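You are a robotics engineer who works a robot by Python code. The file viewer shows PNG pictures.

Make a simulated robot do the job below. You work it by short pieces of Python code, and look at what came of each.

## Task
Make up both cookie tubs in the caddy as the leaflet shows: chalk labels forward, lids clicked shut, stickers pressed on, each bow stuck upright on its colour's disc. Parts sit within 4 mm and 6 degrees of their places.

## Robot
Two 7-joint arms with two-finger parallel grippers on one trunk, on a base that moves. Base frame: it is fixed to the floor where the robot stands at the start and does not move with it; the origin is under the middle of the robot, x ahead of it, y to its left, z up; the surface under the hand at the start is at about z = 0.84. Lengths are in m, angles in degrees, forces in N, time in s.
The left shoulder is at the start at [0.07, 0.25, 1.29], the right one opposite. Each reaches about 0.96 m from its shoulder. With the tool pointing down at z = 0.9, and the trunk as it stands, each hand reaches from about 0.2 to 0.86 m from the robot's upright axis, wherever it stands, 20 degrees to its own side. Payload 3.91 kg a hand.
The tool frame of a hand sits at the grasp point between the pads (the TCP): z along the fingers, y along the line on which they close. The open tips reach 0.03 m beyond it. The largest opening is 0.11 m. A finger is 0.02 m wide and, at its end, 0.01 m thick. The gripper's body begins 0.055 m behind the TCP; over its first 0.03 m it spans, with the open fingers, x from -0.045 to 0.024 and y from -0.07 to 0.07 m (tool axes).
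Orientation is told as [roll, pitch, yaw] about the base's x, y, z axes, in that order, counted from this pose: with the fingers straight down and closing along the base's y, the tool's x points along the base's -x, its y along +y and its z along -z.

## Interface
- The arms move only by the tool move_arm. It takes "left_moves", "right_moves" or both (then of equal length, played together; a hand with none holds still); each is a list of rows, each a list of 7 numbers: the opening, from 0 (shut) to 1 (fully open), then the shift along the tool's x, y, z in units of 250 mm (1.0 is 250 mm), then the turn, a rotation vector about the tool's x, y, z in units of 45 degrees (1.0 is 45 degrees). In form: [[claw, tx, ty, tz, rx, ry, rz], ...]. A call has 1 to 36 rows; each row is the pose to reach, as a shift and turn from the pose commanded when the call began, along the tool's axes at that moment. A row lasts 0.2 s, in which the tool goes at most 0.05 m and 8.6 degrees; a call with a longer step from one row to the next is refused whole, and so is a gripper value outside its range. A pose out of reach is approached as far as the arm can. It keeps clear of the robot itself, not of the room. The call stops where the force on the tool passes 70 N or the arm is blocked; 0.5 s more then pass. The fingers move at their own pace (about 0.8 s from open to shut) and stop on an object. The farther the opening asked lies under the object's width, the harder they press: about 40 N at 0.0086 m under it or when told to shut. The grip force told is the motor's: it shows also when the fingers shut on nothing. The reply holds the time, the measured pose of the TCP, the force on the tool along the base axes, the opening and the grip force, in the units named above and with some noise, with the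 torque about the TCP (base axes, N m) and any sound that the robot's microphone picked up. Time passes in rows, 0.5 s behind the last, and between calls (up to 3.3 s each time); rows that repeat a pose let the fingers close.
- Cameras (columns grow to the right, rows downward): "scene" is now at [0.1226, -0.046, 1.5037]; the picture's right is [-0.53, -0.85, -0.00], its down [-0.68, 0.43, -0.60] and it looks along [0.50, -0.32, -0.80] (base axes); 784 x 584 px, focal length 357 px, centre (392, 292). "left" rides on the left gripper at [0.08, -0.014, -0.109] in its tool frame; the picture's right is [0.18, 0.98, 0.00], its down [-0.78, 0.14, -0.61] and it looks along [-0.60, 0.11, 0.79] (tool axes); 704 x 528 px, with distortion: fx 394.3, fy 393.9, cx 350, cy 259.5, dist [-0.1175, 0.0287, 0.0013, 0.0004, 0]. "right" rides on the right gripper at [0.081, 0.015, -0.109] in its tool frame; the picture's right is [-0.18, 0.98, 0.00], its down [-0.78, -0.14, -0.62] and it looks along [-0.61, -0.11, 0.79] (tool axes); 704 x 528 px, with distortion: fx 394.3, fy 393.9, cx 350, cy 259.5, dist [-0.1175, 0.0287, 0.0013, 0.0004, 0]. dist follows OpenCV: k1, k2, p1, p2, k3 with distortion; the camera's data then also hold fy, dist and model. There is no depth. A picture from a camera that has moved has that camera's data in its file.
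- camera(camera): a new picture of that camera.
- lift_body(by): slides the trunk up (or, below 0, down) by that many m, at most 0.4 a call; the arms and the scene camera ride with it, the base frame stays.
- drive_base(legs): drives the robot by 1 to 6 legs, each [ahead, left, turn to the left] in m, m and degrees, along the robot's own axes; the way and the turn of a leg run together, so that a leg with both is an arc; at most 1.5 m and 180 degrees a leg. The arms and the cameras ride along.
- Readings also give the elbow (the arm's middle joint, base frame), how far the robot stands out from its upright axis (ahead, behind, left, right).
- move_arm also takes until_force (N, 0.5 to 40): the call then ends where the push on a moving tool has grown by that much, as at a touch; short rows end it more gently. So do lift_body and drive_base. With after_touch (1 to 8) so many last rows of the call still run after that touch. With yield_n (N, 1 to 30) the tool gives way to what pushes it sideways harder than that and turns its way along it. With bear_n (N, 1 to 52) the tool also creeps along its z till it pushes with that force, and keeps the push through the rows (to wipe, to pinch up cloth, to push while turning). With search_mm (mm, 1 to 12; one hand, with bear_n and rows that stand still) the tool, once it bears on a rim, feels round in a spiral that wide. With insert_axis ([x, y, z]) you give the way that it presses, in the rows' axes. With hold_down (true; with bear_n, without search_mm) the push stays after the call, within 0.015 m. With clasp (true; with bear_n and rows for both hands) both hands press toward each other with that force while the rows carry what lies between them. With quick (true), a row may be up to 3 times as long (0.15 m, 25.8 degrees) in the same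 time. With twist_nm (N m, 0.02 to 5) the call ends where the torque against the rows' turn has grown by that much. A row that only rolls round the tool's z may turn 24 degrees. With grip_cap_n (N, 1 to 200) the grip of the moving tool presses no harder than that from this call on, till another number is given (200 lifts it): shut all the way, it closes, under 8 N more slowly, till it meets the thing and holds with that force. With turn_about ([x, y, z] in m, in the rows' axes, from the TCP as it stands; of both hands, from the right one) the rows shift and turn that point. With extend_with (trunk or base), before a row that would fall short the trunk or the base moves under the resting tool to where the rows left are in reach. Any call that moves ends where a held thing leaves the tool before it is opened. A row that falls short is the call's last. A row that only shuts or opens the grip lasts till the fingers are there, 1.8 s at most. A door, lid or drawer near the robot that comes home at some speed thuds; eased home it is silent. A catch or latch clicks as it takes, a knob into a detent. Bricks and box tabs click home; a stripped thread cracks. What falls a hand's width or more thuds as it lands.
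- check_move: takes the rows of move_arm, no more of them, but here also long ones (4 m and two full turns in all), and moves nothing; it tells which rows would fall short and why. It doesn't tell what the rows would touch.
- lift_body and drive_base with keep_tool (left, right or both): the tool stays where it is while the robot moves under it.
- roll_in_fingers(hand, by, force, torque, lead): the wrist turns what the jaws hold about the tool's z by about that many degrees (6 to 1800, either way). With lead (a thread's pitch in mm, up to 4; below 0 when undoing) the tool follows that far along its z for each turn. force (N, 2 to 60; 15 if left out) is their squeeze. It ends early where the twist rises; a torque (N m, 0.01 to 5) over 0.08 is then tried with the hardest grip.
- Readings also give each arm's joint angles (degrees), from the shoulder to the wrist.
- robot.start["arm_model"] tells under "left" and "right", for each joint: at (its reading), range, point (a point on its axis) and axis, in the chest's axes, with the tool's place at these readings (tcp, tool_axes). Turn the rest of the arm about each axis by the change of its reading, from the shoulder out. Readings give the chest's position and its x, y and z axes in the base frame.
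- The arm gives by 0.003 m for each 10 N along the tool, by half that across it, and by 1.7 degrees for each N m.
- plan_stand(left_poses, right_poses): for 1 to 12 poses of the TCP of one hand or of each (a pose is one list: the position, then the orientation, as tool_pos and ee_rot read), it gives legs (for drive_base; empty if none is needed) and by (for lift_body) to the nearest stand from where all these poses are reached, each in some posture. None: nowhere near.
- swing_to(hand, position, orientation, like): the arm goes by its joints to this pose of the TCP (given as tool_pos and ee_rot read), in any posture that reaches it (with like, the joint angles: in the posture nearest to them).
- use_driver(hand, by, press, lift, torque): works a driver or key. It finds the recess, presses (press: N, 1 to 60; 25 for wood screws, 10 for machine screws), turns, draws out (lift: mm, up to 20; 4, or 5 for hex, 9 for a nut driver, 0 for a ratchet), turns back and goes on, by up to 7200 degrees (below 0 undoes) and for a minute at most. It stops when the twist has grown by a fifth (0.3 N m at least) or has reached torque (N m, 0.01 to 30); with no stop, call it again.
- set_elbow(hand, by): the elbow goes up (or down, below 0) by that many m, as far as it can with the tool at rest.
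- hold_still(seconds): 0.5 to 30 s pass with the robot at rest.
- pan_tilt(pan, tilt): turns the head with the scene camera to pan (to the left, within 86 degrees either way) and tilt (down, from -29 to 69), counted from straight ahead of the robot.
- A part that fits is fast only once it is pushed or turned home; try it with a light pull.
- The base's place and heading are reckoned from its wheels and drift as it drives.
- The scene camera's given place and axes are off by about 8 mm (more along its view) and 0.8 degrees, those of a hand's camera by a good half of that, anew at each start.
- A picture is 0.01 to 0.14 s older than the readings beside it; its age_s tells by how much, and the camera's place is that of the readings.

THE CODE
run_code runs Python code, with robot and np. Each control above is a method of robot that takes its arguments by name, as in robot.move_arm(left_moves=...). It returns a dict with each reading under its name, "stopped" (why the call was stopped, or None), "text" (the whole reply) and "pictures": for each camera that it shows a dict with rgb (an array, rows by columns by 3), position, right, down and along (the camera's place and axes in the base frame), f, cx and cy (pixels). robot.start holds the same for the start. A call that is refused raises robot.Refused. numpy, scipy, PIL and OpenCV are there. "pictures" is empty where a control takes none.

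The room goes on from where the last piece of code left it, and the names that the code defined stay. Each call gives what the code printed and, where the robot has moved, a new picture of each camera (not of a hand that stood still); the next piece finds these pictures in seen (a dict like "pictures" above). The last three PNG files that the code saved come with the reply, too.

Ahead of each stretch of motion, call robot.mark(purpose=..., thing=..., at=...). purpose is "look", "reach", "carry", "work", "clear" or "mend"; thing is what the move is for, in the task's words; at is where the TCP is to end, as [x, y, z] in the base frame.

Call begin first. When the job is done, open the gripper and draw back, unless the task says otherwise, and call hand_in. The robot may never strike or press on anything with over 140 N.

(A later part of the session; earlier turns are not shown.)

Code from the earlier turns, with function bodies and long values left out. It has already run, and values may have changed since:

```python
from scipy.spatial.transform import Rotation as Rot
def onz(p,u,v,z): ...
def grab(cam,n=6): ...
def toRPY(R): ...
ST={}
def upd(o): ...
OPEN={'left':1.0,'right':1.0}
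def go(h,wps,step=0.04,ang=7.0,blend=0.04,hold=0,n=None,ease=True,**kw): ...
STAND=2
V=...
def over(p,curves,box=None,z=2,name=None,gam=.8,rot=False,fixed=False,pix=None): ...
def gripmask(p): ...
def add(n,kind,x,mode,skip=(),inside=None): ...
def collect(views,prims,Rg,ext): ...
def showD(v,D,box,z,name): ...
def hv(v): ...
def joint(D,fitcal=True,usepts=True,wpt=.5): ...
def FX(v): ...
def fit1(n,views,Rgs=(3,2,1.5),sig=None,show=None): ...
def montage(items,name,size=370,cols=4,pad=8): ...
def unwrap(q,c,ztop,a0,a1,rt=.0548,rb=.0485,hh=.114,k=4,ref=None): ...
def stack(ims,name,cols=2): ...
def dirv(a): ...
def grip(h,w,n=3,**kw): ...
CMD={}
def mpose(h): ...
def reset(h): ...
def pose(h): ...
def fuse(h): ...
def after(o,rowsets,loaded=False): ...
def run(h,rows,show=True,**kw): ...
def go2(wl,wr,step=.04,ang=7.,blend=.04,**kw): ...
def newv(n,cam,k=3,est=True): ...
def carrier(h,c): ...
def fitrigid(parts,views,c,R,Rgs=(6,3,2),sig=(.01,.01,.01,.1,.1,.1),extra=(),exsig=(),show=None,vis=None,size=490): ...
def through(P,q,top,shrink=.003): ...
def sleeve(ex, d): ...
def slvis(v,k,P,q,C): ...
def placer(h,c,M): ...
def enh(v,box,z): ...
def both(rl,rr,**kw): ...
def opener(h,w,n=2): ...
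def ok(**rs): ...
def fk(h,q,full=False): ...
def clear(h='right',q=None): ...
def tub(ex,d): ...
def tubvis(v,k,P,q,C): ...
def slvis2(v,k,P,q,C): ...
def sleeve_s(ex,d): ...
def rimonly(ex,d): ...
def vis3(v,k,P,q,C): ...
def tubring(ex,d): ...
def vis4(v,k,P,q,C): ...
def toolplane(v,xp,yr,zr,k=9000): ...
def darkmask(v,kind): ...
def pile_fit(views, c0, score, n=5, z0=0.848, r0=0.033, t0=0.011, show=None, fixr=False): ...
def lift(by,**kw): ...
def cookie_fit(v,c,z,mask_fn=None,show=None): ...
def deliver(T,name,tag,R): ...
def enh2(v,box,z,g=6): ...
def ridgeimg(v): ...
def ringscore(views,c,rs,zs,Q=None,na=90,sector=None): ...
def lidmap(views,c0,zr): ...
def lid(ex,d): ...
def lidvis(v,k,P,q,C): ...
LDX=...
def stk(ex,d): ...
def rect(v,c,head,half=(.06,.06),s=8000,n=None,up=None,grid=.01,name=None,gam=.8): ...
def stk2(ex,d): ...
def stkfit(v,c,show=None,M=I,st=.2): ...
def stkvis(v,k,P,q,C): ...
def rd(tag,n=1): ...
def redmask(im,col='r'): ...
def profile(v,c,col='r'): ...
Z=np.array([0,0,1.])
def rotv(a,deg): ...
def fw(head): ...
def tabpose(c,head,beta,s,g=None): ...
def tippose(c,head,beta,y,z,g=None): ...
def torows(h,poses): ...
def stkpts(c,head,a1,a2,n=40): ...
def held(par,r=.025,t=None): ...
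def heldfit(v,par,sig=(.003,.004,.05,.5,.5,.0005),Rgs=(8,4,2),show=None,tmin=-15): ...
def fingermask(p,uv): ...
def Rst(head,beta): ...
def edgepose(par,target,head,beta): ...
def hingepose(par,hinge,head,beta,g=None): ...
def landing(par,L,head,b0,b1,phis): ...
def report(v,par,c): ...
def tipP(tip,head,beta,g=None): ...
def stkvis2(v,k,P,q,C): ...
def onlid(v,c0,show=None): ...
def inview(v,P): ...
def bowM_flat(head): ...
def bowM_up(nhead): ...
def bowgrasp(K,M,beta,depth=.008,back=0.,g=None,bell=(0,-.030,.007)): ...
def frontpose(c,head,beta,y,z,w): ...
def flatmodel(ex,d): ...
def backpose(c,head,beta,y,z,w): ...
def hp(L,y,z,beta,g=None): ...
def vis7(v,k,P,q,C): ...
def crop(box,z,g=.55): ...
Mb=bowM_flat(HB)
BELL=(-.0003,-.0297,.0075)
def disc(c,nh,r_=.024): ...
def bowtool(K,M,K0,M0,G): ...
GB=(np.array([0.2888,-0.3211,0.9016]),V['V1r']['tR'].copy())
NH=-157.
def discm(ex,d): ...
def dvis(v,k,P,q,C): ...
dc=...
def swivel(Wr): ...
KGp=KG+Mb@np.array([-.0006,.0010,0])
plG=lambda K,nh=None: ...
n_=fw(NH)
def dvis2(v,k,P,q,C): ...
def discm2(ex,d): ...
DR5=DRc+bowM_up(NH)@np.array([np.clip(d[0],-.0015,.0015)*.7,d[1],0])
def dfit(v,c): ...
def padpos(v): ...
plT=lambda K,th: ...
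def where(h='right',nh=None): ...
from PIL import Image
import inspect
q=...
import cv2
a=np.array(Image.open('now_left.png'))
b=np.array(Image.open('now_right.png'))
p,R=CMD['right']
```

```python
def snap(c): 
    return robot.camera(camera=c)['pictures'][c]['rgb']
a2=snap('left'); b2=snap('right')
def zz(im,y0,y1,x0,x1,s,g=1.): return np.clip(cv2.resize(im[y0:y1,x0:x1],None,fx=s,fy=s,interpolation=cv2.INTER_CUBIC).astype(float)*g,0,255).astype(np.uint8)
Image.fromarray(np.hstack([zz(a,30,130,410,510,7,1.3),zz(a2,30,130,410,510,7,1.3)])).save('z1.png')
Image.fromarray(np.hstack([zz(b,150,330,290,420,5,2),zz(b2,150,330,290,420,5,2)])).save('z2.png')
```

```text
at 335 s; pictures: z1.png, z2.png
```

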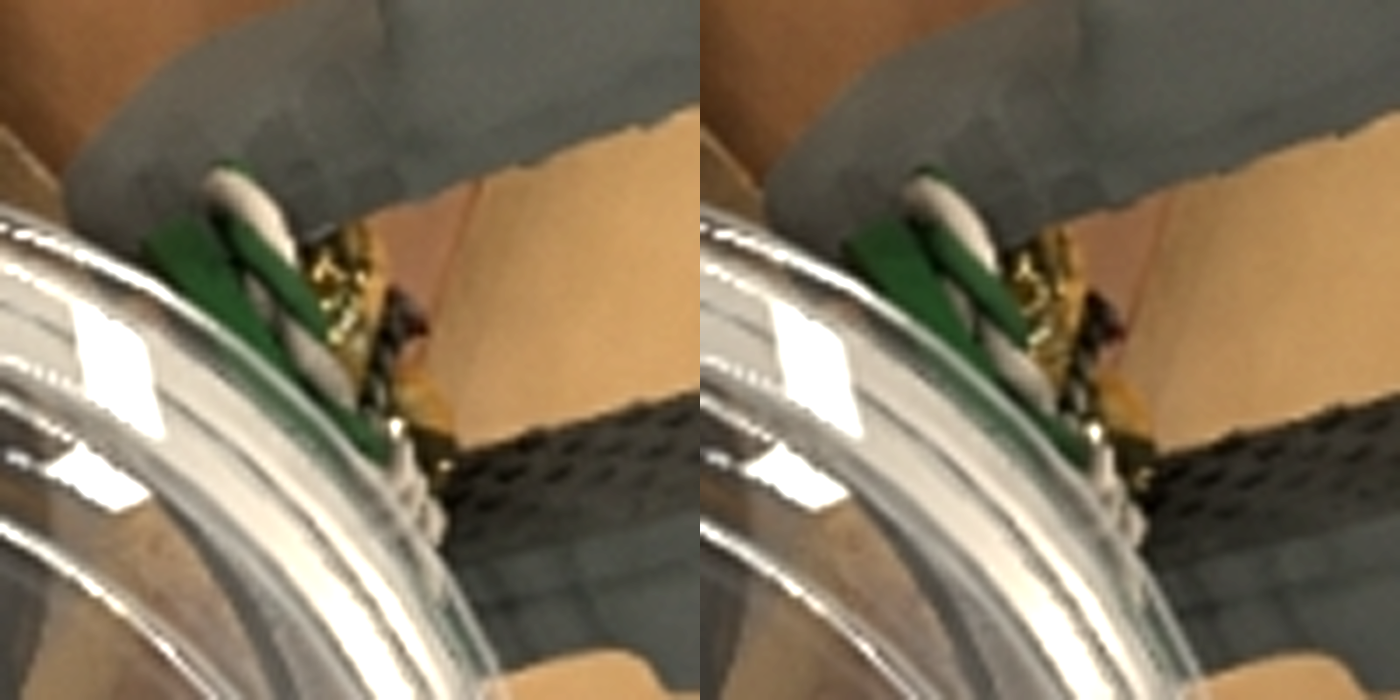

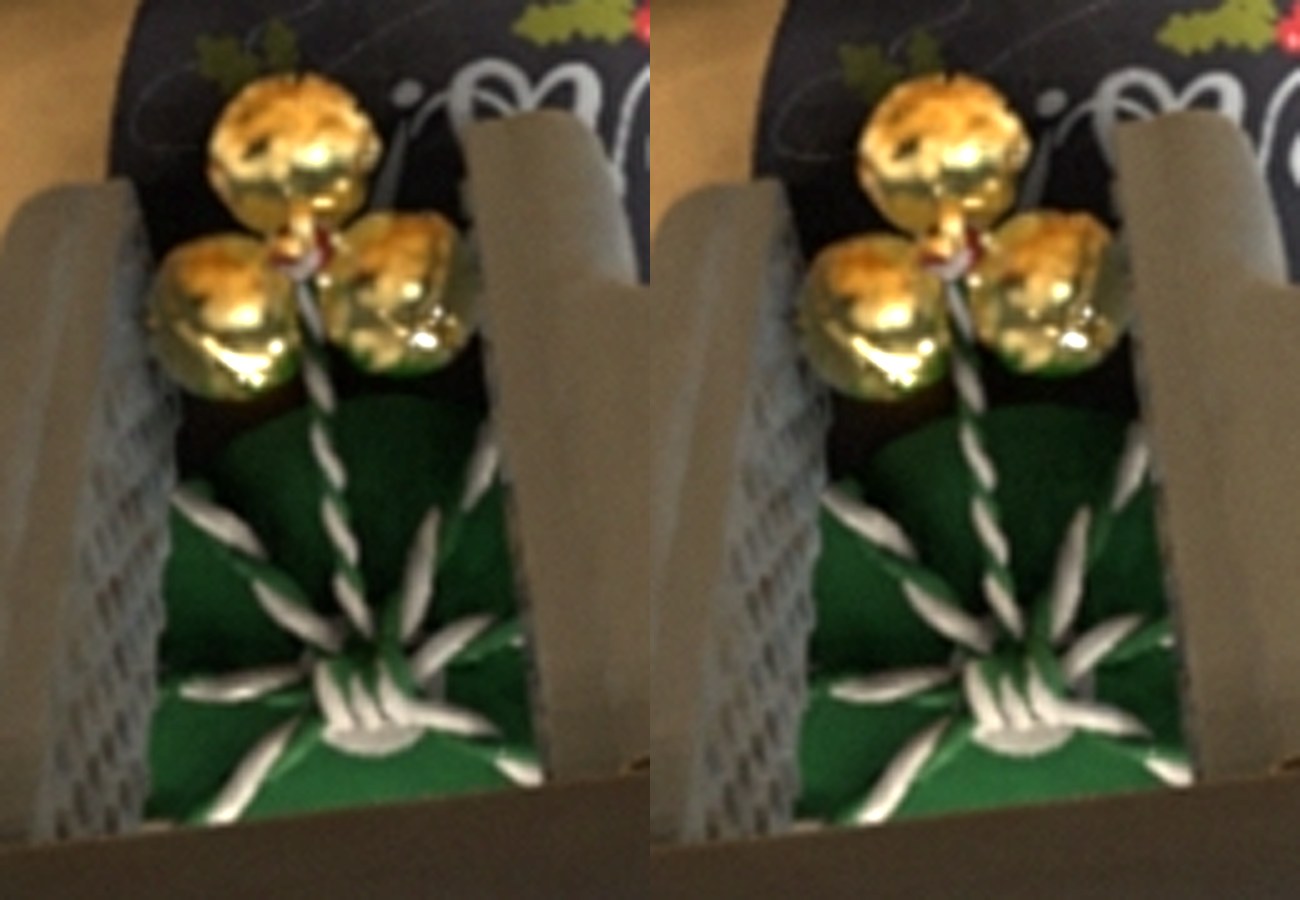

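```python
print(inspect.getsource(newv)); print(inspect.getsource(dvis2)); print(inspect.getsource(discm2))
newv('g1','right',3,True)
dc=dfit('g1',DR5); M=bowM_up(NH)
print('disc',dc,'pad-disc (lat,up,out)',((padpos('g1')-dc)@M*1000).round(1))
bt=GB[1].T@(KGp+Mb@np.array(BELL)-GB[0]); print('bell in tool',bt)
p,R=CMD['right']; Bw=p+R@bt; print('bell world',Bw, ((Bw-dc)@M*1000).round(1))
def aboutB(p,R,deg,d=np.zeros(3)):
    B=p+R@bt; R2=Rot.from_rotvec(M[:,0]*np.radians(-deg)).as_matrix()@R
    return (B+d-R2@bt,R2,None)
q=aboutB(p,R,8); print(q[0],toRPY(q[1]))
print(robot.check_move(right_moves=torows('right',[aboutB(p,R,8),aboutB(p,R,16)]))['text'])
print(OPEN)
```

```text
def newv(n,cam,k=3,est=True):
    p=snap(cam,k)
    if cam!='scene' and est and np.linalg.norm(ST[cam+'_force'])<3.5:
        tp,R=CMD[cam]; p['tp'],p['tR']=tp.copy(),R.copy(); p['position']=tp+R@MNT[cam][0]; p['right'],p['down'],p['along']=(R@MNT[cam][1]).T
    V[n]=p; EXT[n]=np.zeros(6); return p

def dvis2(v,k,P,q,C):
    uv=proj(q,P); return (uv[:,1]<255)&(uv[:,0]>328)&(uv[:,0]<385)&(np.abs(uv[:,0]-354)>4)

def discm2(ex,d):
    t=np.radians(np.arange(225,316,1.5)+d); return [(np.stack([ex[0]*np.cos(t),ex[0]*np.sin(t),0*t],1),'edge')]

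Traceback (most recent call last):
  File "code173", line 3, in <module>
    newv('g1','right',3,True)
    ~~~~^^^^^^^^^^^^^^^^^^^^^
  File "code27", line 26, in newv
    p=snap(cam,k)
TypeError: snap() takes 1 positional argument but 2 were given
at 335 s; pictures: none, as the robot has not moved
```

```python
import linecache
def snap(cam,n=4):
    p=grab(cam,n)
    if cam!='scene':
        p['tp'],p['tR']=pose(cam); p['open']=ST[cam+'_opening']
    p['cam']=cam; p['stand']=STAND; return p
newv('g1','right',3,True)
dc=dfit('g1',DR5); M=bowM_up(NH)
print('disc',dc,'pad-disc (lat,up,out)',((padpos('g1')-dc)@M*1000).round(1))
bt=GB[1].T@(KGp+Mb@np.array(BELL)-GB[0]); print('bell in tool',bt)
p,R=CMD['right']; Bw=p+R@bt; print('bell world',Bw, ((Bw-dc)@M*1000).round(1))
def aboutB(p,R,deg,d=np.zeros(3),M=None):
    M=bowM_up(NH) if M is None else M
    B=p+R@bt; R2=Rot.from_rotvec(M[:,0]*np.radians(-deg)).as_matrix()@R
    return (B+d-R2@bt,R2,None)
q=aboutB(p,R,8); print(q[0],toRPY(q[1]))
print(robot.check_move(right_moves=torows('right',[aboutB(p,R,8),aboutB(p,R,16)]))['text'])
print(OPEN)
```

```text
c [ 0.6889 -0.5012  0.9487] axis [-0.9205 -0.3907 -0.    ] heading -67.0 ex [0.024] sd mm/deg [1.9 0.6 0.2] [0.1 0.1 0.1] [0.] cost 1.4 [('g1', 0, 31)]
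disc [ 0.6889 -0.5012  0.9487] pad-disc (lat,up,out) [ 0.7 -1.6 -1.4]
bell in tool [-0.0007  0.0003  0.0204]
bell world [ 0.6819 -0.5046  0.9179] [  0.4 -30.8   7.8]
[ 0.6686 -0.5106  0.9322] [  0.0233 -43.5125  23.0426]
every row is in reach
{'left': np.float64(0.08181818181818182), 'right': np.float64(0.13636363636363635)}
at 335 s; pictures: scene
```

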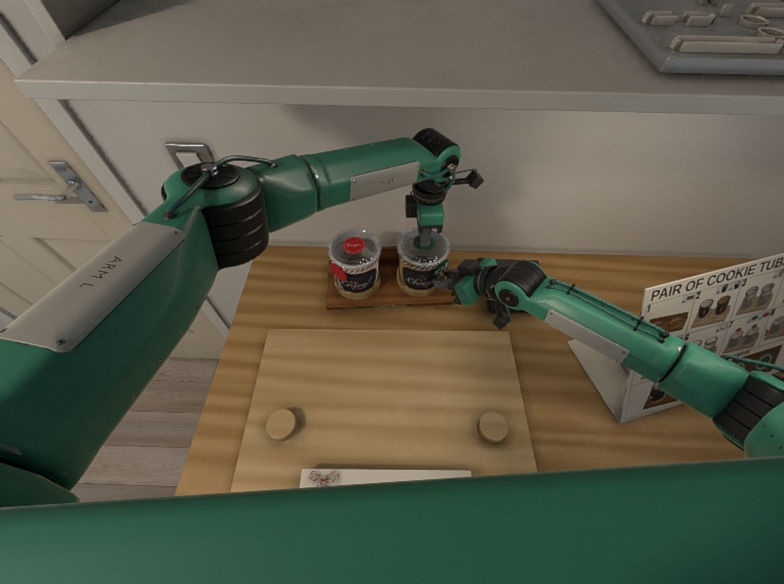

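```python
p,R=CMD['right']; d=Z*.0007+n_*.0004-M[:,0]*.0004
ps=[aboutB(p,R,1,d*.5),aboutB(p,R,4.5,d),aboutB(p,R,8,d)]
robot.mark(purpose='work',thing='green bow',at=list(ps[-1][0]))
o=run('right',torows('right',ps+[ps[-1]]*3),grip_cap_n=45)
where(); print(ST['left_force'])
a3=grab('left',3)['rgb']; b3=grab('right',3)['rgb']
Image.fromarray(np.hstack([zz(a2,30,130,410,510,7,1.3),zz(a3,30,130,410,510,7,1.3)])).save('z1.png')
Image.fromarray(np.hstack([zz(b2,150,330,290,420,5,2),zz(b3,150,330,290,420,5,2)])).save('z2.png')
```

```text
t 335.8 stopped: None
right [0.6668, -0.5118, 0.9318] [0.0, -43.4, 22.9] F [-2.5, -1.3, -1.2] T [0.03, -0.02, -0.06] open 0.0247 grip 37.6 q [34.1, 42.0, -57.5, 97.2, 47.6, -41.5, 4.2] elb [0.2062, -0.7043, 1.1156]
  > right joints allow a turn about the tool's z of: [220.0, -300.0]
  > stops so far: 1
  est [ 0.6678 -0.5107  0.9327] [  0.  -43.5  23. ]
F (lat,up,out) [ 0.2 -1.2  2.8] T lat 0.03  if at pad 0.028  if at tips -0.061
[1.4, 1.2, 11.5]
at 336 s; pictures: scene, right, z1.png, z2.png
```

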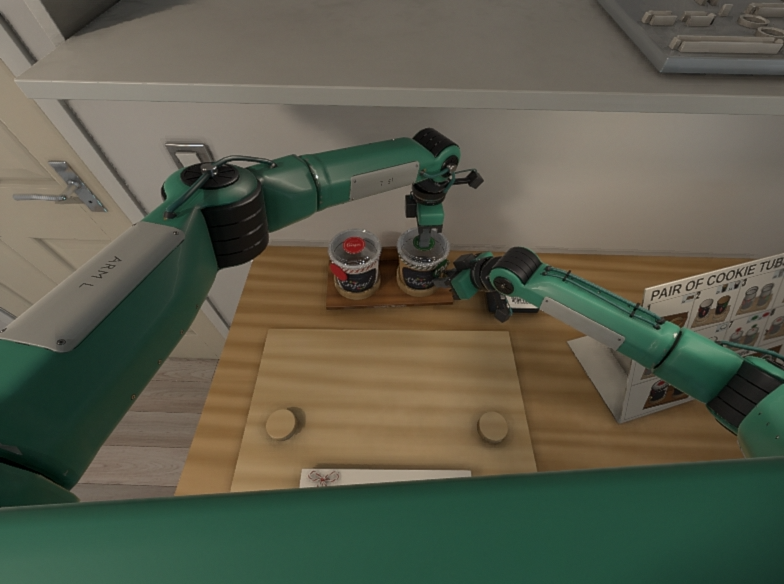

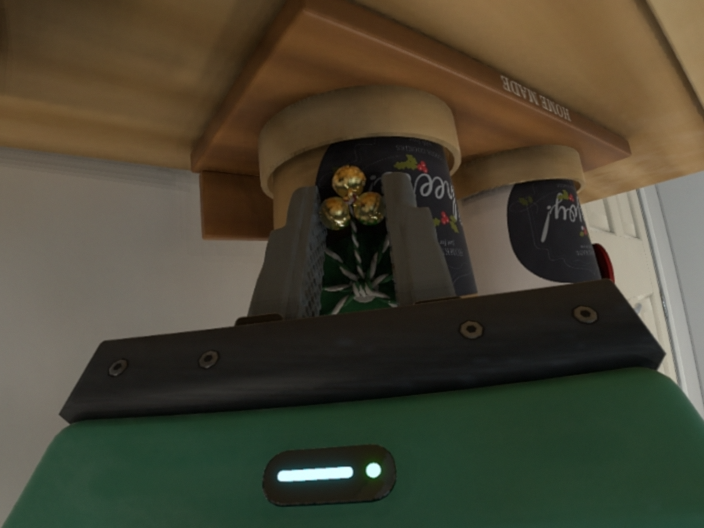

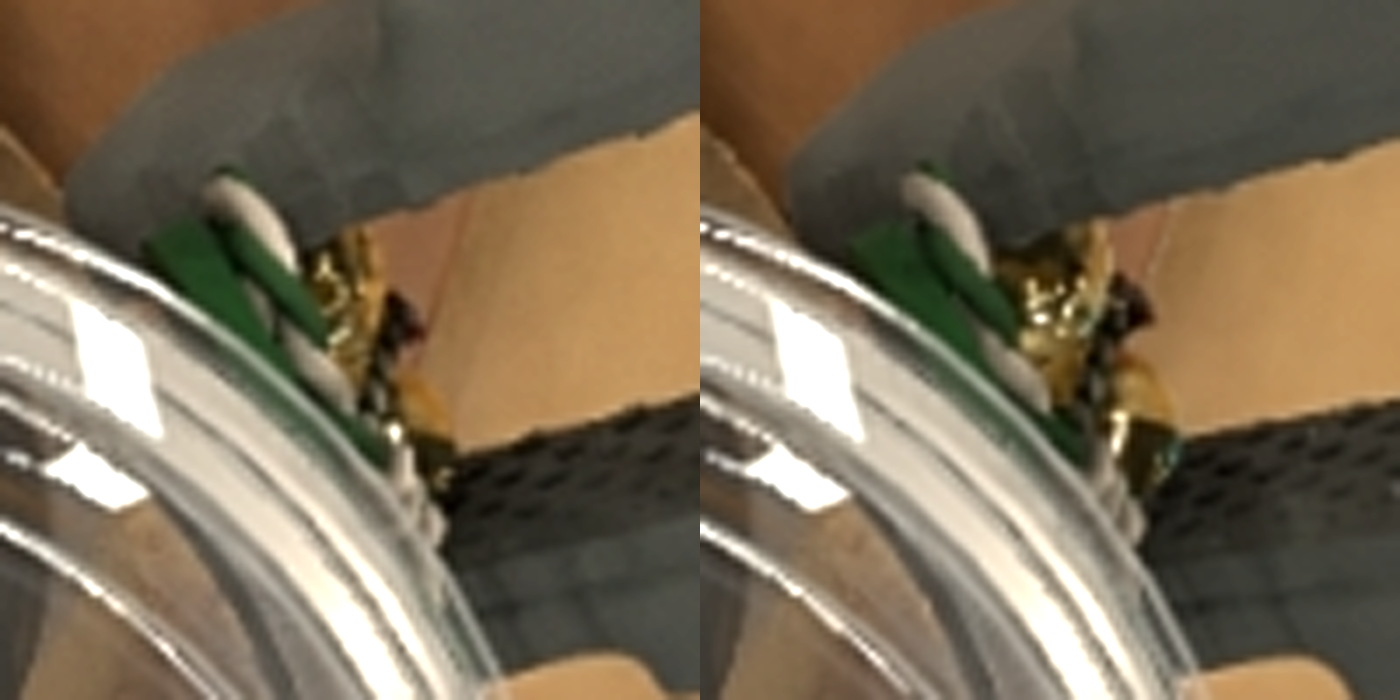

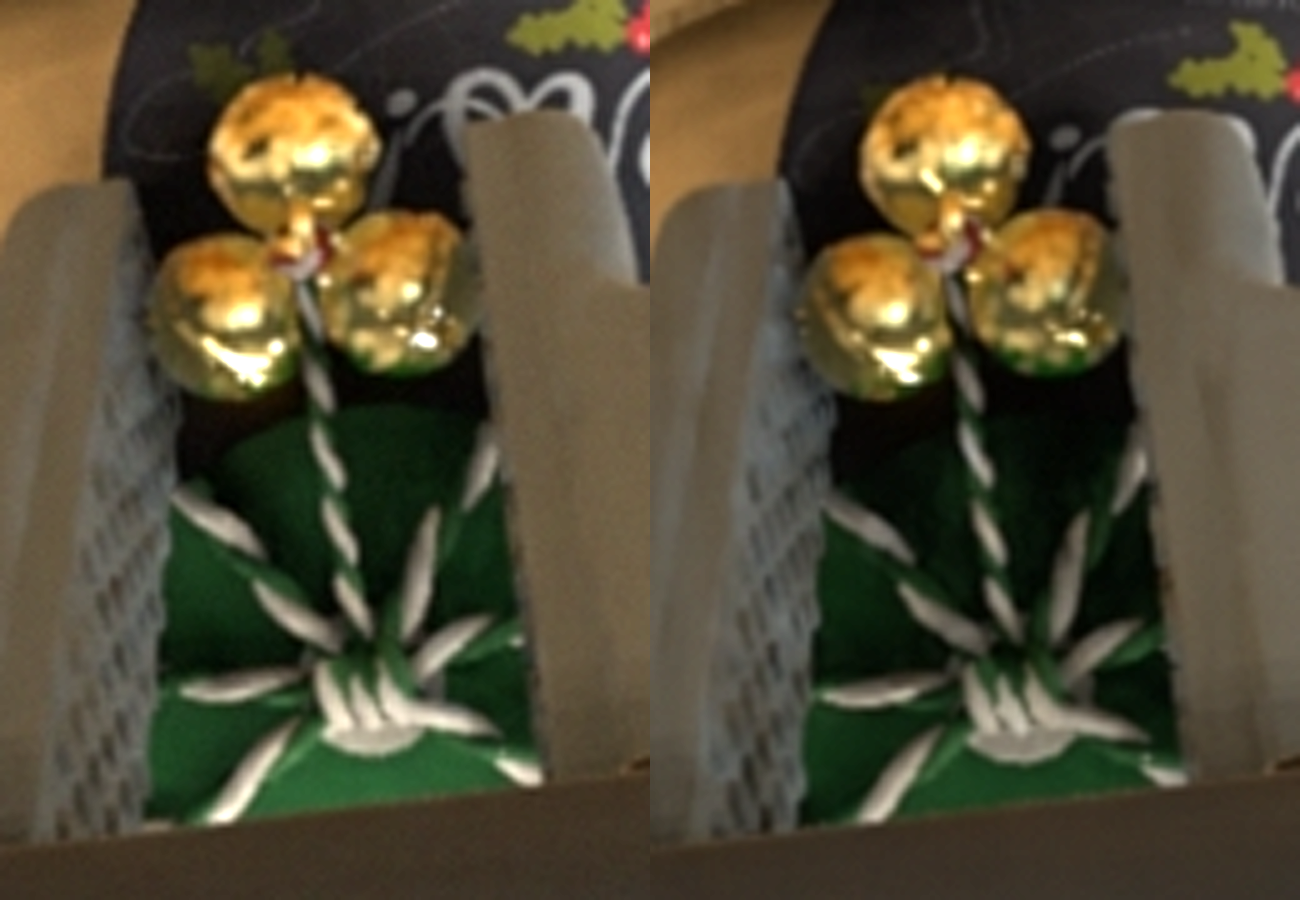

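```python
p,R=CMD['right']; print(p)
ps=[(p-n_*.0012,R,None),(p-n_*.0026,R,None),(p-n_*.0035,R,None)]
robot.mark(purpose='work',thing='green bow',at=list(ps[-1][0]))
o=run('right',torows('right',ps+[ps[-1]]*4))
where(); print(ST['left_force'])
a4=grab('left',3)['rgb']; b4=grab('right',3)['rgb']
Image.fromarray(np.hstack([zz(a3,30,130,410,510,7,1.3),zz(a4,30,130,410,510,7,1.3)])).save('z1.png')
Image.fromarray(np.hstack([zz(b3,150,330,290,420,5,2),zz(b4,150,330,290,420,5,2)])).save('z2.png')
```

```text
[ 0.6678 -0.5107  0.9327]
t 337.3 stopped: None
right [0.6687, -0.5106, 0.9332] [0.0, -43.4, 22.9] F [-2.7, -2.8, -1.5] T [0.02, -0.02, -0.07] open 0.0247 grip 37.8 q [34.2, 41.7, -57.5, 96.9, 47.6, -41.6, 4.2] elb [0.2058, -0.7048, 1.1155]
  > right joints allow a turn about the tool's z of: [220.0, -300.0]
  > stops so far: 1
  est [ 0.671  -0.5094  0.9327] [  0.  -43.5  23. ]
F (lat,up,out) [ 1.5 -1.5  3.6] T lat 0.026  if at pad 0.036  if at tips -0.077
[1.9, 1.0, 10.8]
at 337 s; pictures: scene, z1.png, z2.png
```

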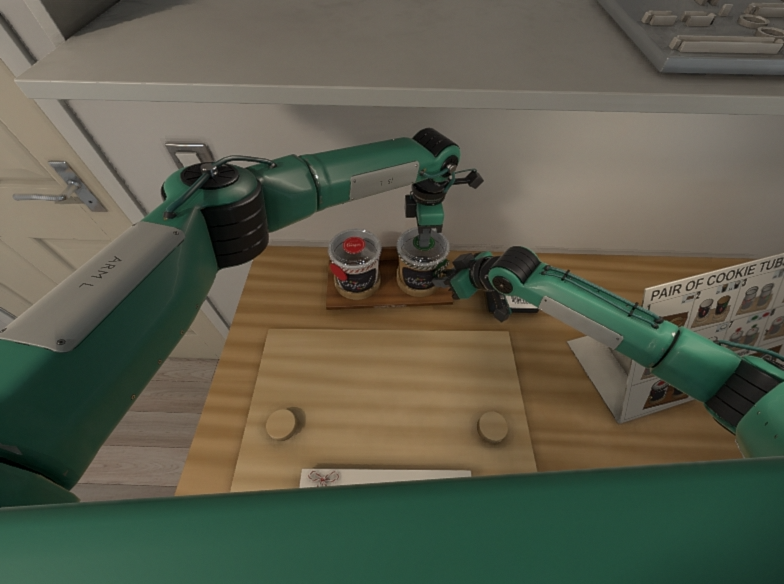

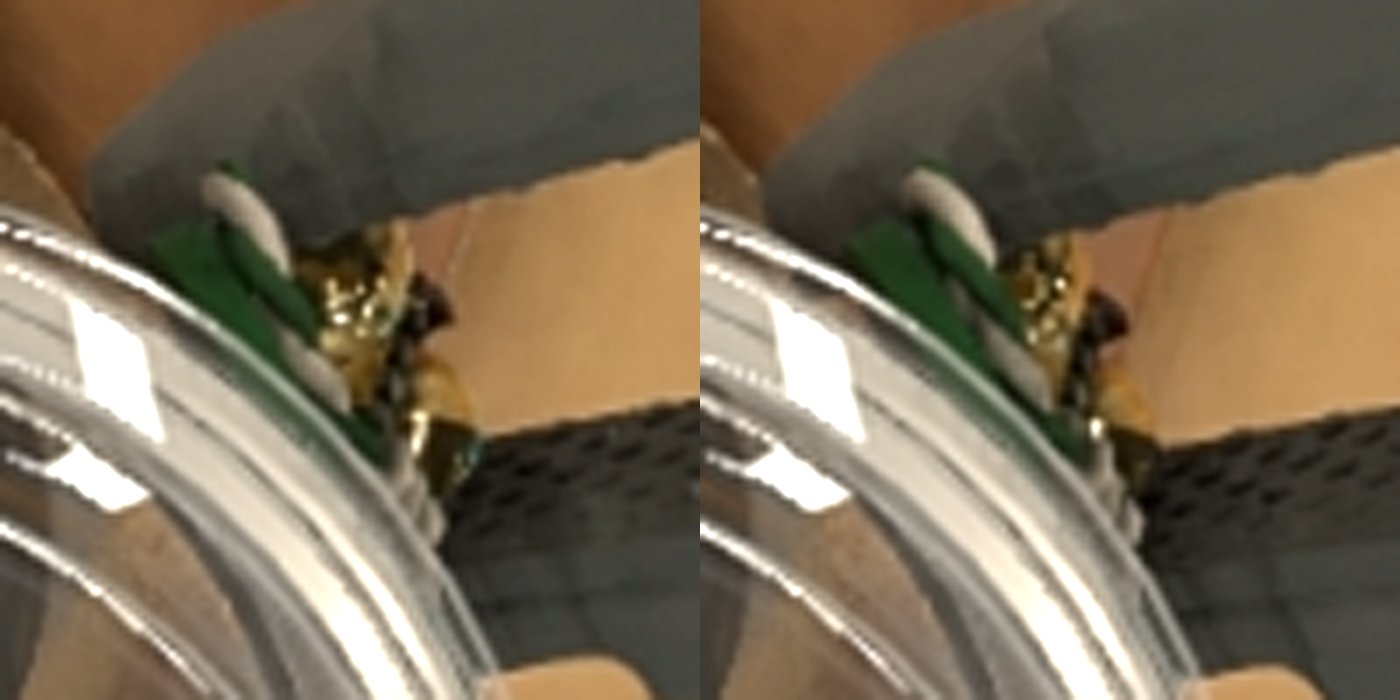

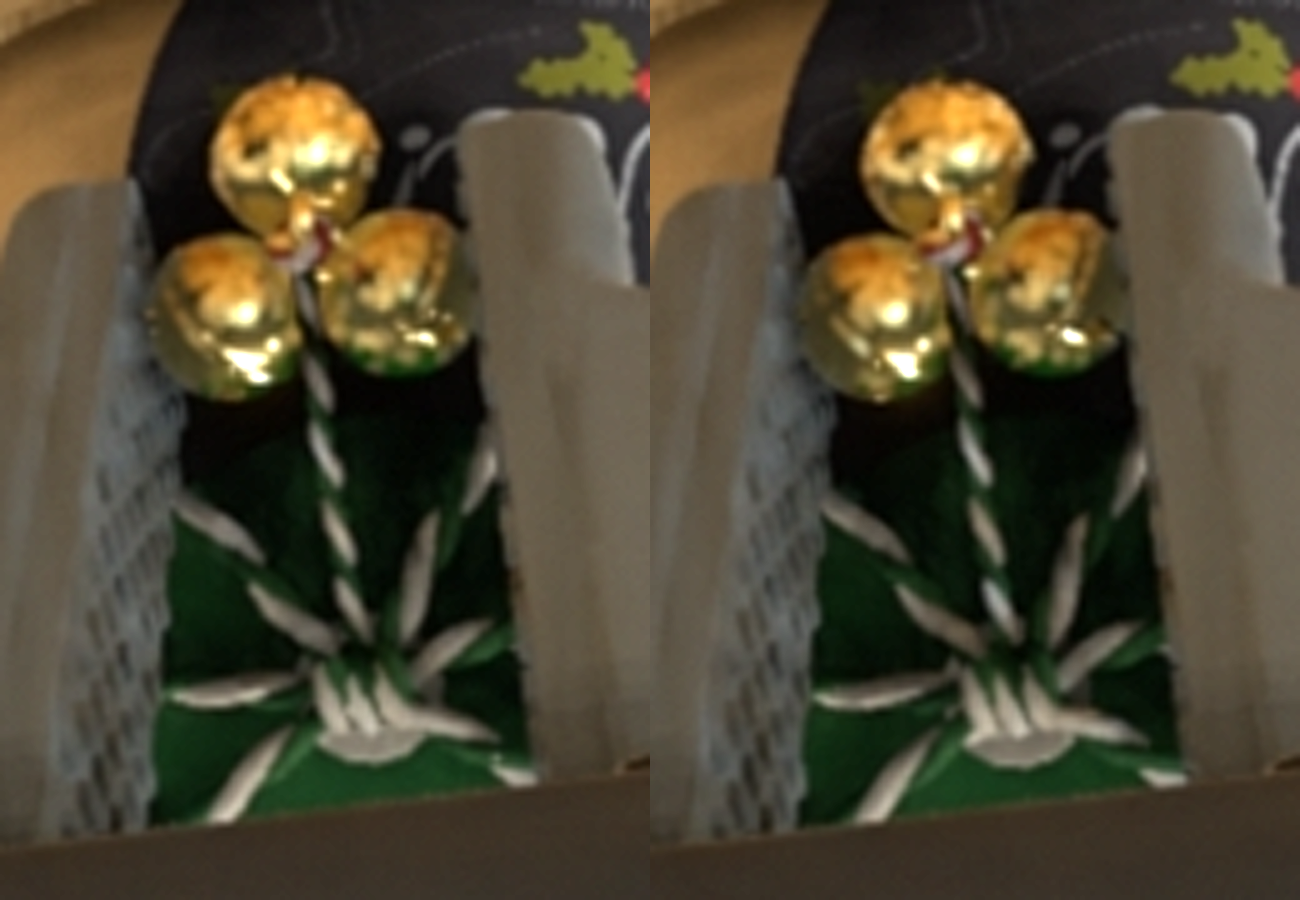

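```python
p,R=CMD['right']; PFLAT=(p.copy(),R.copy())
ps=[(p+n_*.0018,R,None),(p+n_*.003-Z*.0006,R,None),(p+n_*.0032-Z*.0018,R,None)]
robot.mark(purpose='work',thing='green bow',at=list(ps[-1][0]))
o=run('right',torows('right',ps+[ps[-1]]*4))
where(); print(ST['left_force'])
a5=grab('left',3)['rgb']; b5=grab('right',3)['rgb']
Image.fromarray(np.hstack([zz(a4,30,130,410,510,7,1.3),zz(a5,30,130,410,510,7,1.3)])).save('z1.png')
Image.fromarray(np.hstack([zz(b4,150,330,290,420,5,3),zz(b5,150,330,290,420,5,3)])).save('z2.png')
```

```text
t 338.8 stopped: None
right [0.6682, -0.5119, 0.9305] [0.0, -43.5, 23.0] F [0.3, 0.9, 0.3] T [-0.03, -0.01, 0.02] open 0.0247 grip 37.6 q [34.1, 41.8, -57.6, 96.9, 47.6, -41.3, 3.9] elb [0.2044, -0.7039, 1.1157]
  > right joints allow a turn about the tool's z of: [220.0, -300.0]
  > stops so far: 1
  est [ 0.6681 -0.5109  0.9308] [  0.  -43.5  23. ]
F (lat,up,out) [-0.7  0.3 -0.6] T lat -0.003  if at pad -0.005  if at tips 0.015
[0.3, 0.4, 11.5]
at 339 s; pictures: scene, z1.png, z2.png
```

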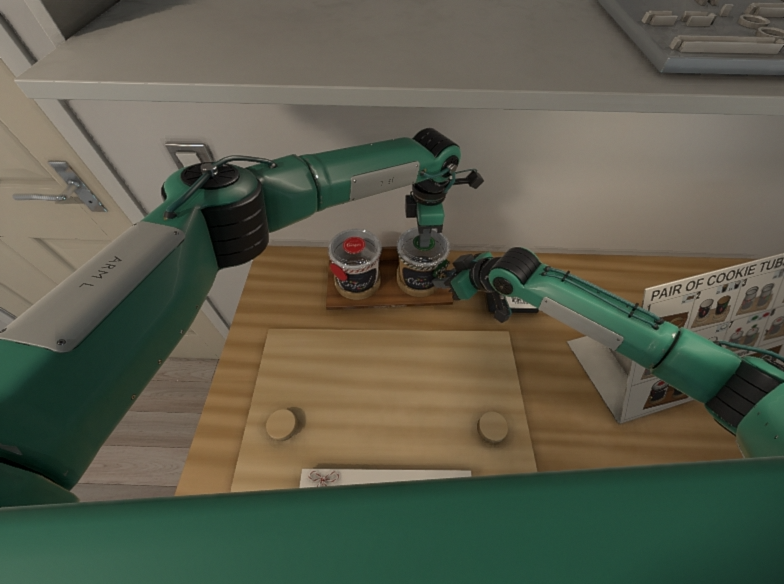

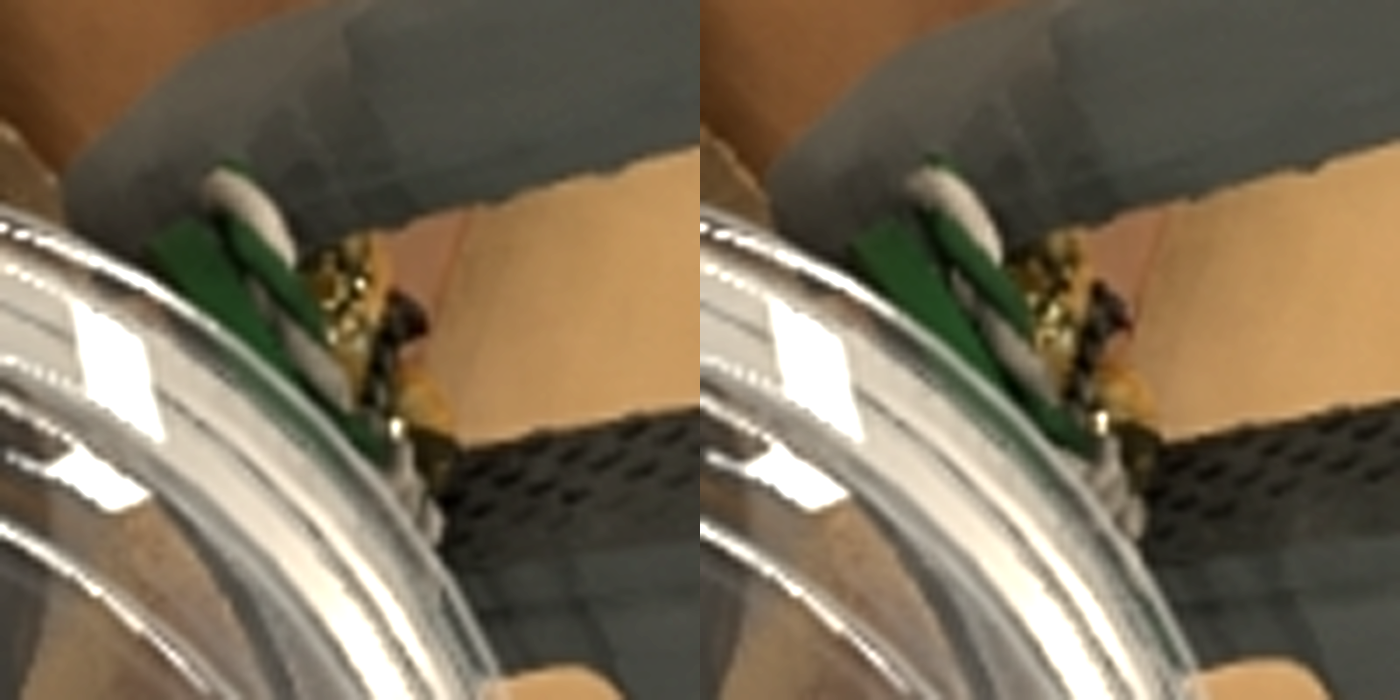

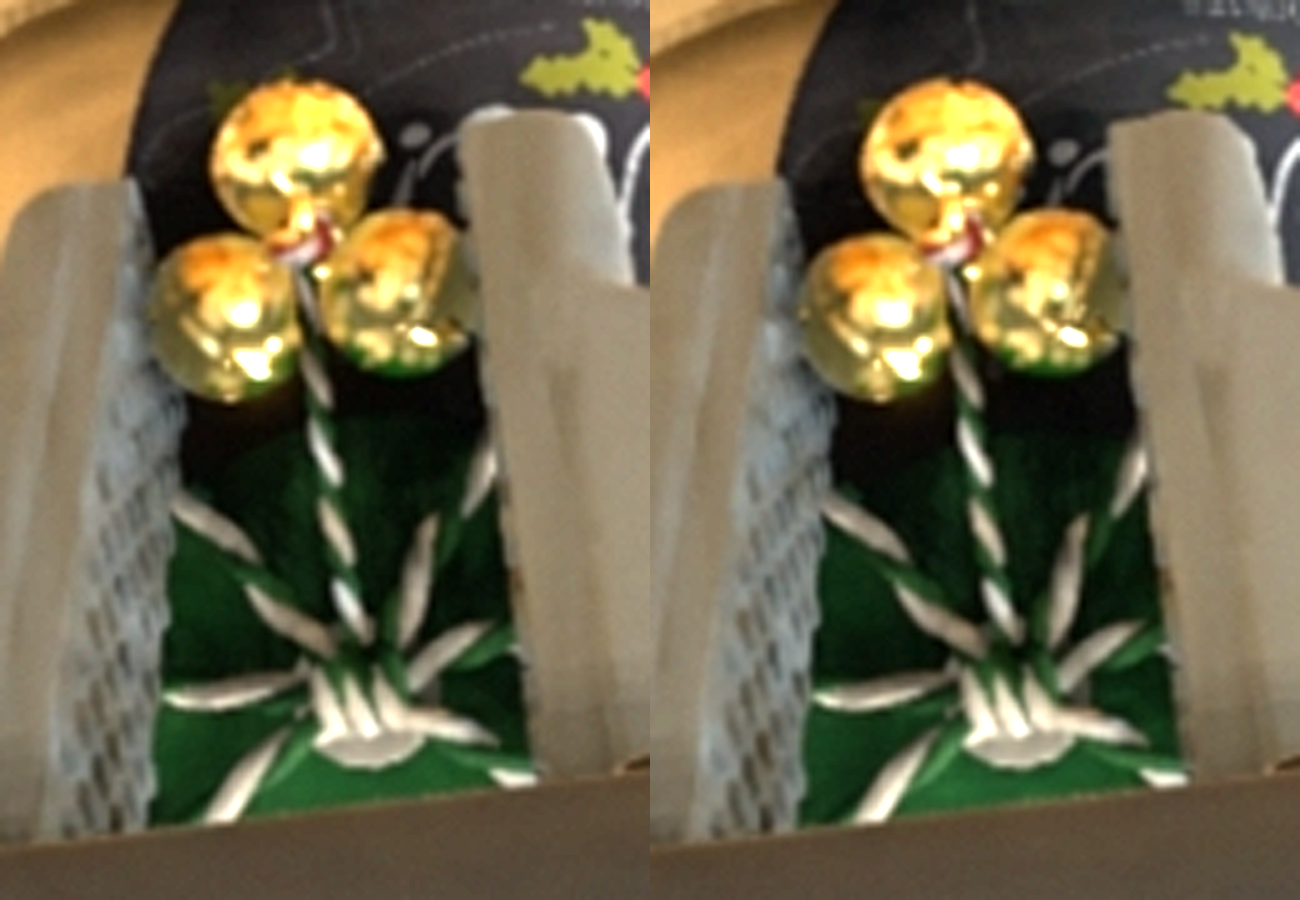

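```python
p,R=CMD['right']
tp=p+n_*.02+Z*.0018
robot.mark(purpose='mend',thing='green bow',at=list(tp))
o=go('right',[(tp,R,None)],n=4,hold=1)
o=robot.hold_still(seconds=1.5); upd(o); print(o['right_force'],o['right_torque'],o['left_force'],o['left_torque'])
newv('g2','right',5,True); newv('g2l','left',6,True)
Image.fromarray(zz(V['g2l']['rgb'],0,160,400,580,7,1.3)).save('z1.png')
Image.fromarray(zz(V['g2']['rgb'],140,340,240,480,4.5,2)).save('z2.png')
```

```text
t 340.0 stopped: None
right [0.6488, -0.5184, 0.9333] [-0.1, -43.5, 23.1] F [0.4, -0.1, -0.3] T [-0.03, -0.01, 0.0] open 0.0247 grip 37.9 q [32.6, 44.5, -57.1, 99.5, 47.7, -40.7, 4.3] elb [0.1899, -0.712, 1.1216]
  > right joints allow a turn about the tool's z of: [220.0, -300.0]
  > stops so far: 1
  est [ 0.6495 -0.5187  0.9328] [ -0.  -43.5  23. ]
[-0.5, -0.4, 0.3] [-0.01, 0.0, -0.01] [0.7, 0.1, 10.8] [0.04, -0.03, 0.0]
at 342 s; pictures: scene, right, z1.png, z2.png
```

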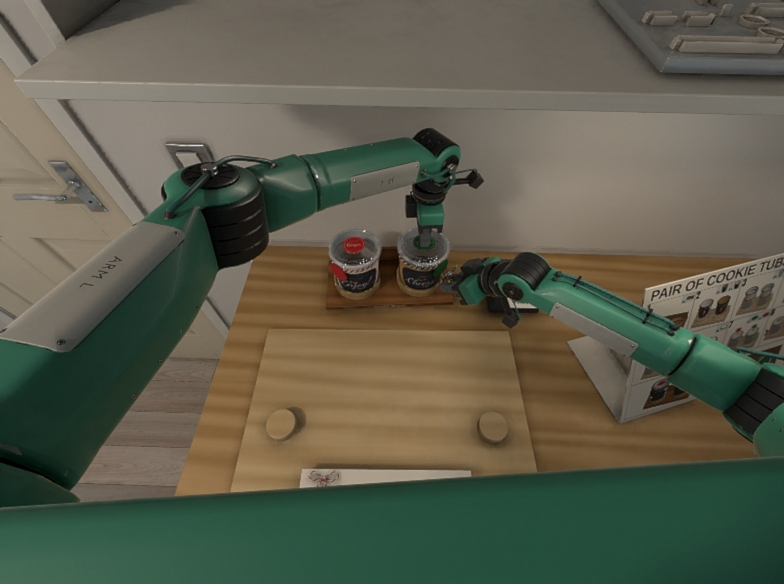

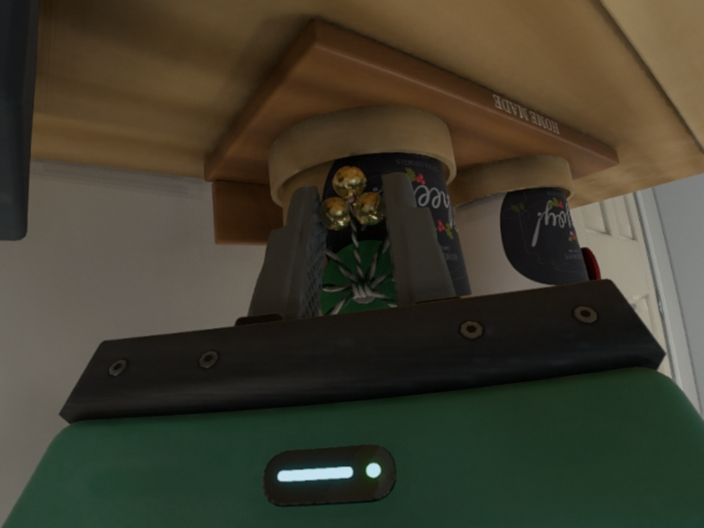

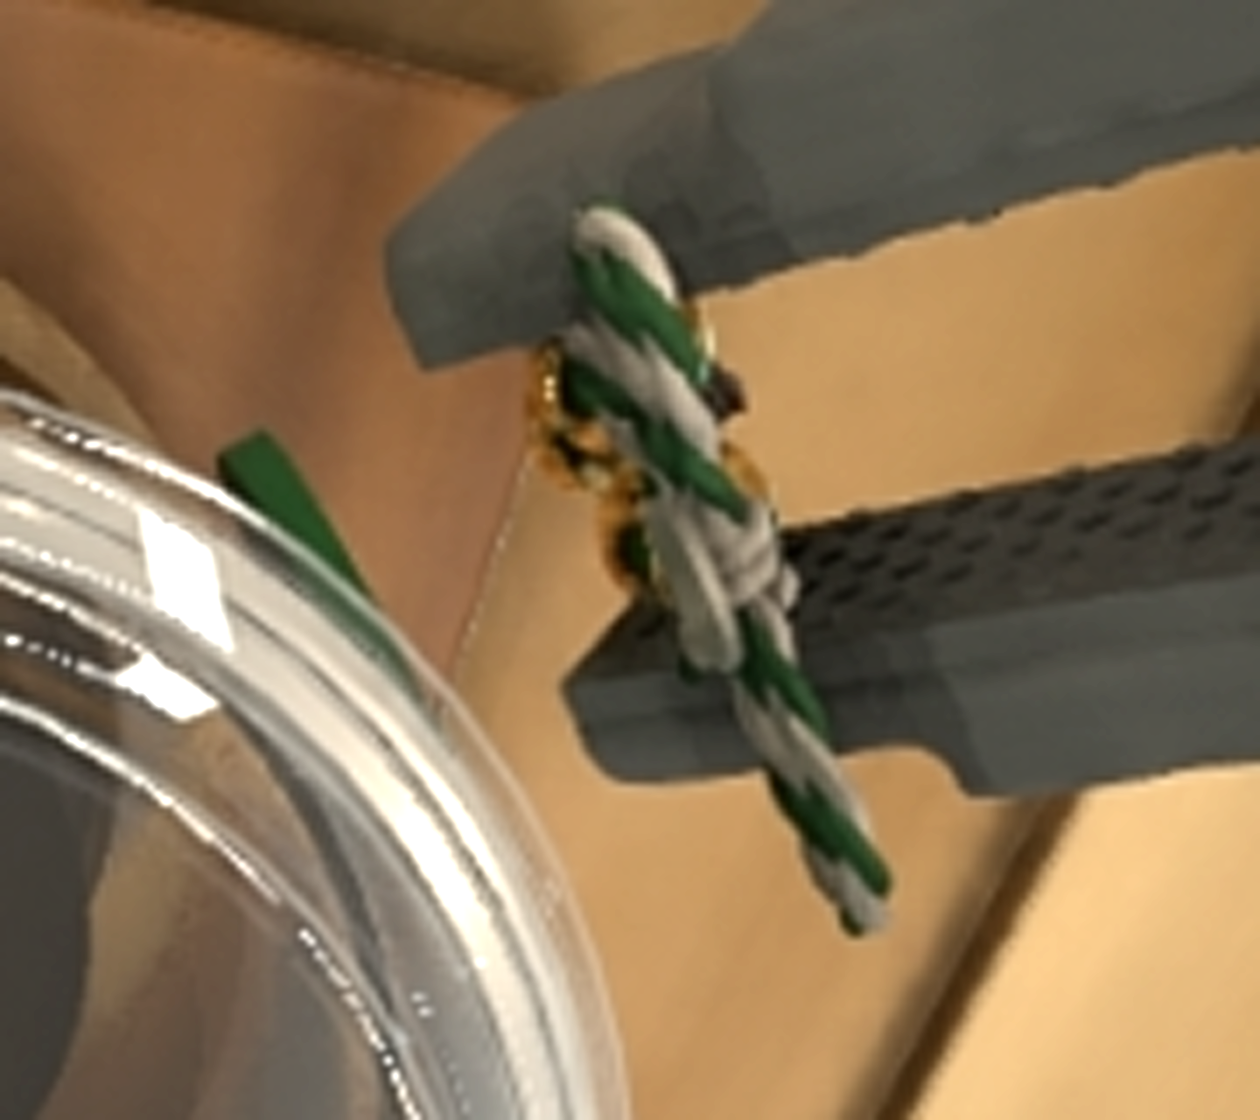

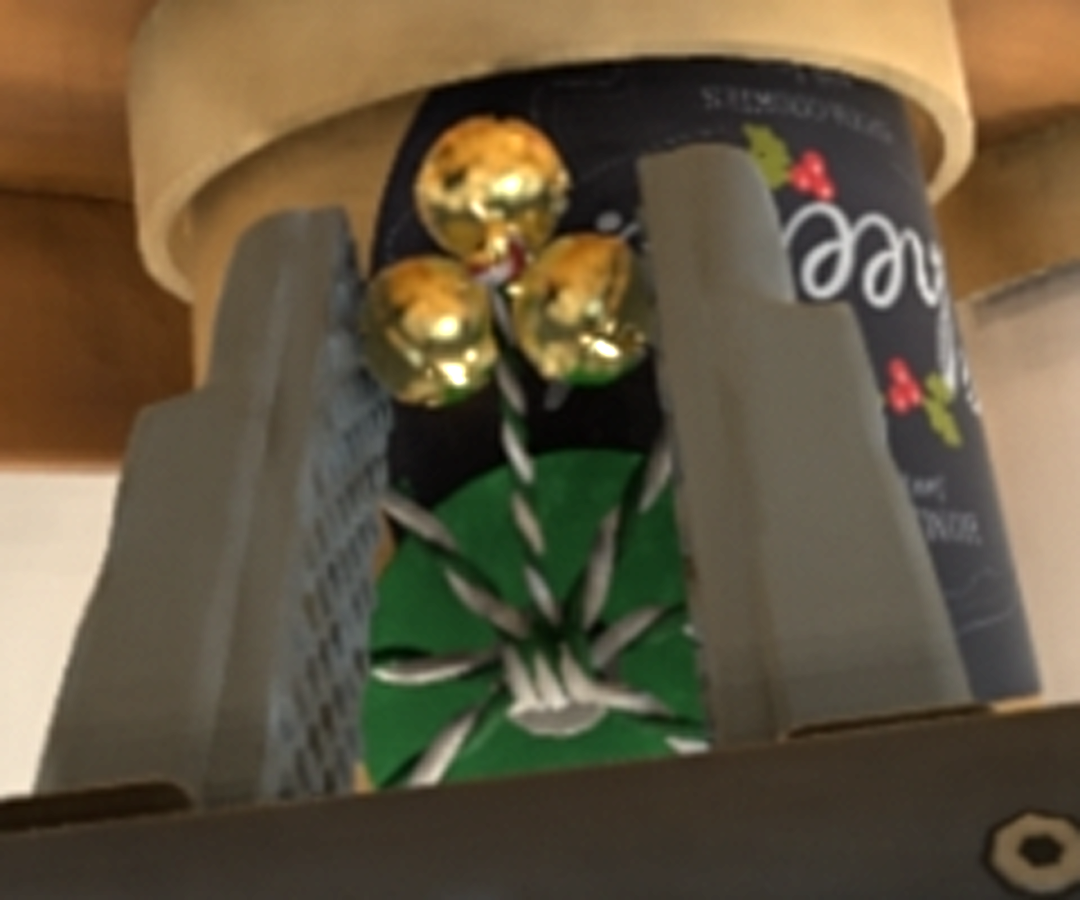

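```python
q=V['g2l']; print(q['position'],q['tp'])
for z in (.953,.957,.961):
    A=onz(q,400+603/7,215/7,z); B=onz(q,400+868/7,925/7,z); d=np.array(B)-np.array(A)
    print(z,A,B,np.linalg.norm(d),'normal heading',np.degrees(np.arctan2(d[1],d[0]))+90-360)
print('cam rel disc',((q['position']-DR5)@M))
```

```text
[ 0.7259 -0.5595  1.1261] [ 0.7391 -0.478   1.0144]
0.953 [ 0.6762 -0.5317  0.953 ] [ 0.6579 -0.4866  0.953 ] 0.04868787237090534 normal heading -157.96012022852184
0.957 [ 0.6774 -0.5323  0.957 ] [ 0.6595 -0.4882  0.957 ] 0.04756279155355333 normal heading -157.96012022852196
0.961 [ 0.6785 -0.533   0.961 ] [ 0.6611 -0.4899  0.961 ] 0.04643771073620142 normal heading -157.96012022852196
cam rel disc [ 0.0677  0.1767 -0.0116]
at 342 s; pictures: none, as the robot has not moved
```

```python
c,s=onlid('g2l',np.array([.740,-.478,.985]))
print(c,s,LDX)
t=np.radians(np.arange(0,360,6))
def dcur(c,nh,rad=.0588,zc=.949,r=.024,th=.003):
    Mm=bowM_up(nh); cc=np.array([c[0],c[1],zc])+Mm[:,2]*rad
    return [cc+np.stack([r*np.cos(t),r*np.sin(t),0*t-k],1)@Mm.T for k in (0,th)]
ims=[]
for nh in (-157,-160,-154):
    ims.append(np.array(over(V['g2l'],dcur(c,nh),box=(410,40,500,160),z=7,fixed=True)))
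Image.fromarray(np.hstack(ims)).save('z1.png')
```

```text
c [ 0.7398 -0.4788  0.9851] axis [ 0.0005 -0.0005  1.    ] heading 0.0 ex [0.0059 0.0524 0.0103 0.0476] sd mm/deg [0.1 0.1 0.2] [0.2 0.1 0. ] [0. 0. 0. 0.] cost 39.7 [('g2l', 0, 20), ('g2l', 1, 22), ('g2l', 2, 25)]
c [ 0.7404 -0.4794  0.9967] axis [-0.0015 -0.0007  1.    ] heading -0.0 ex [0.0215] sd mm/deg [0.2 0.6 1.5] [0.6 0.6 0. ] [0.] cost 11.8 [('g2l', 0, 21)]
sticker - lid (right,fwd,up) mm [ 0.5  0.7 11.6]
[ 0.7398 -0.4788  0.9851] [ 0.7404 -0.4794  0.9967] [0.0059 0.0524 0.0103 0.0476]
at 342 s; pictures: z1.png
```

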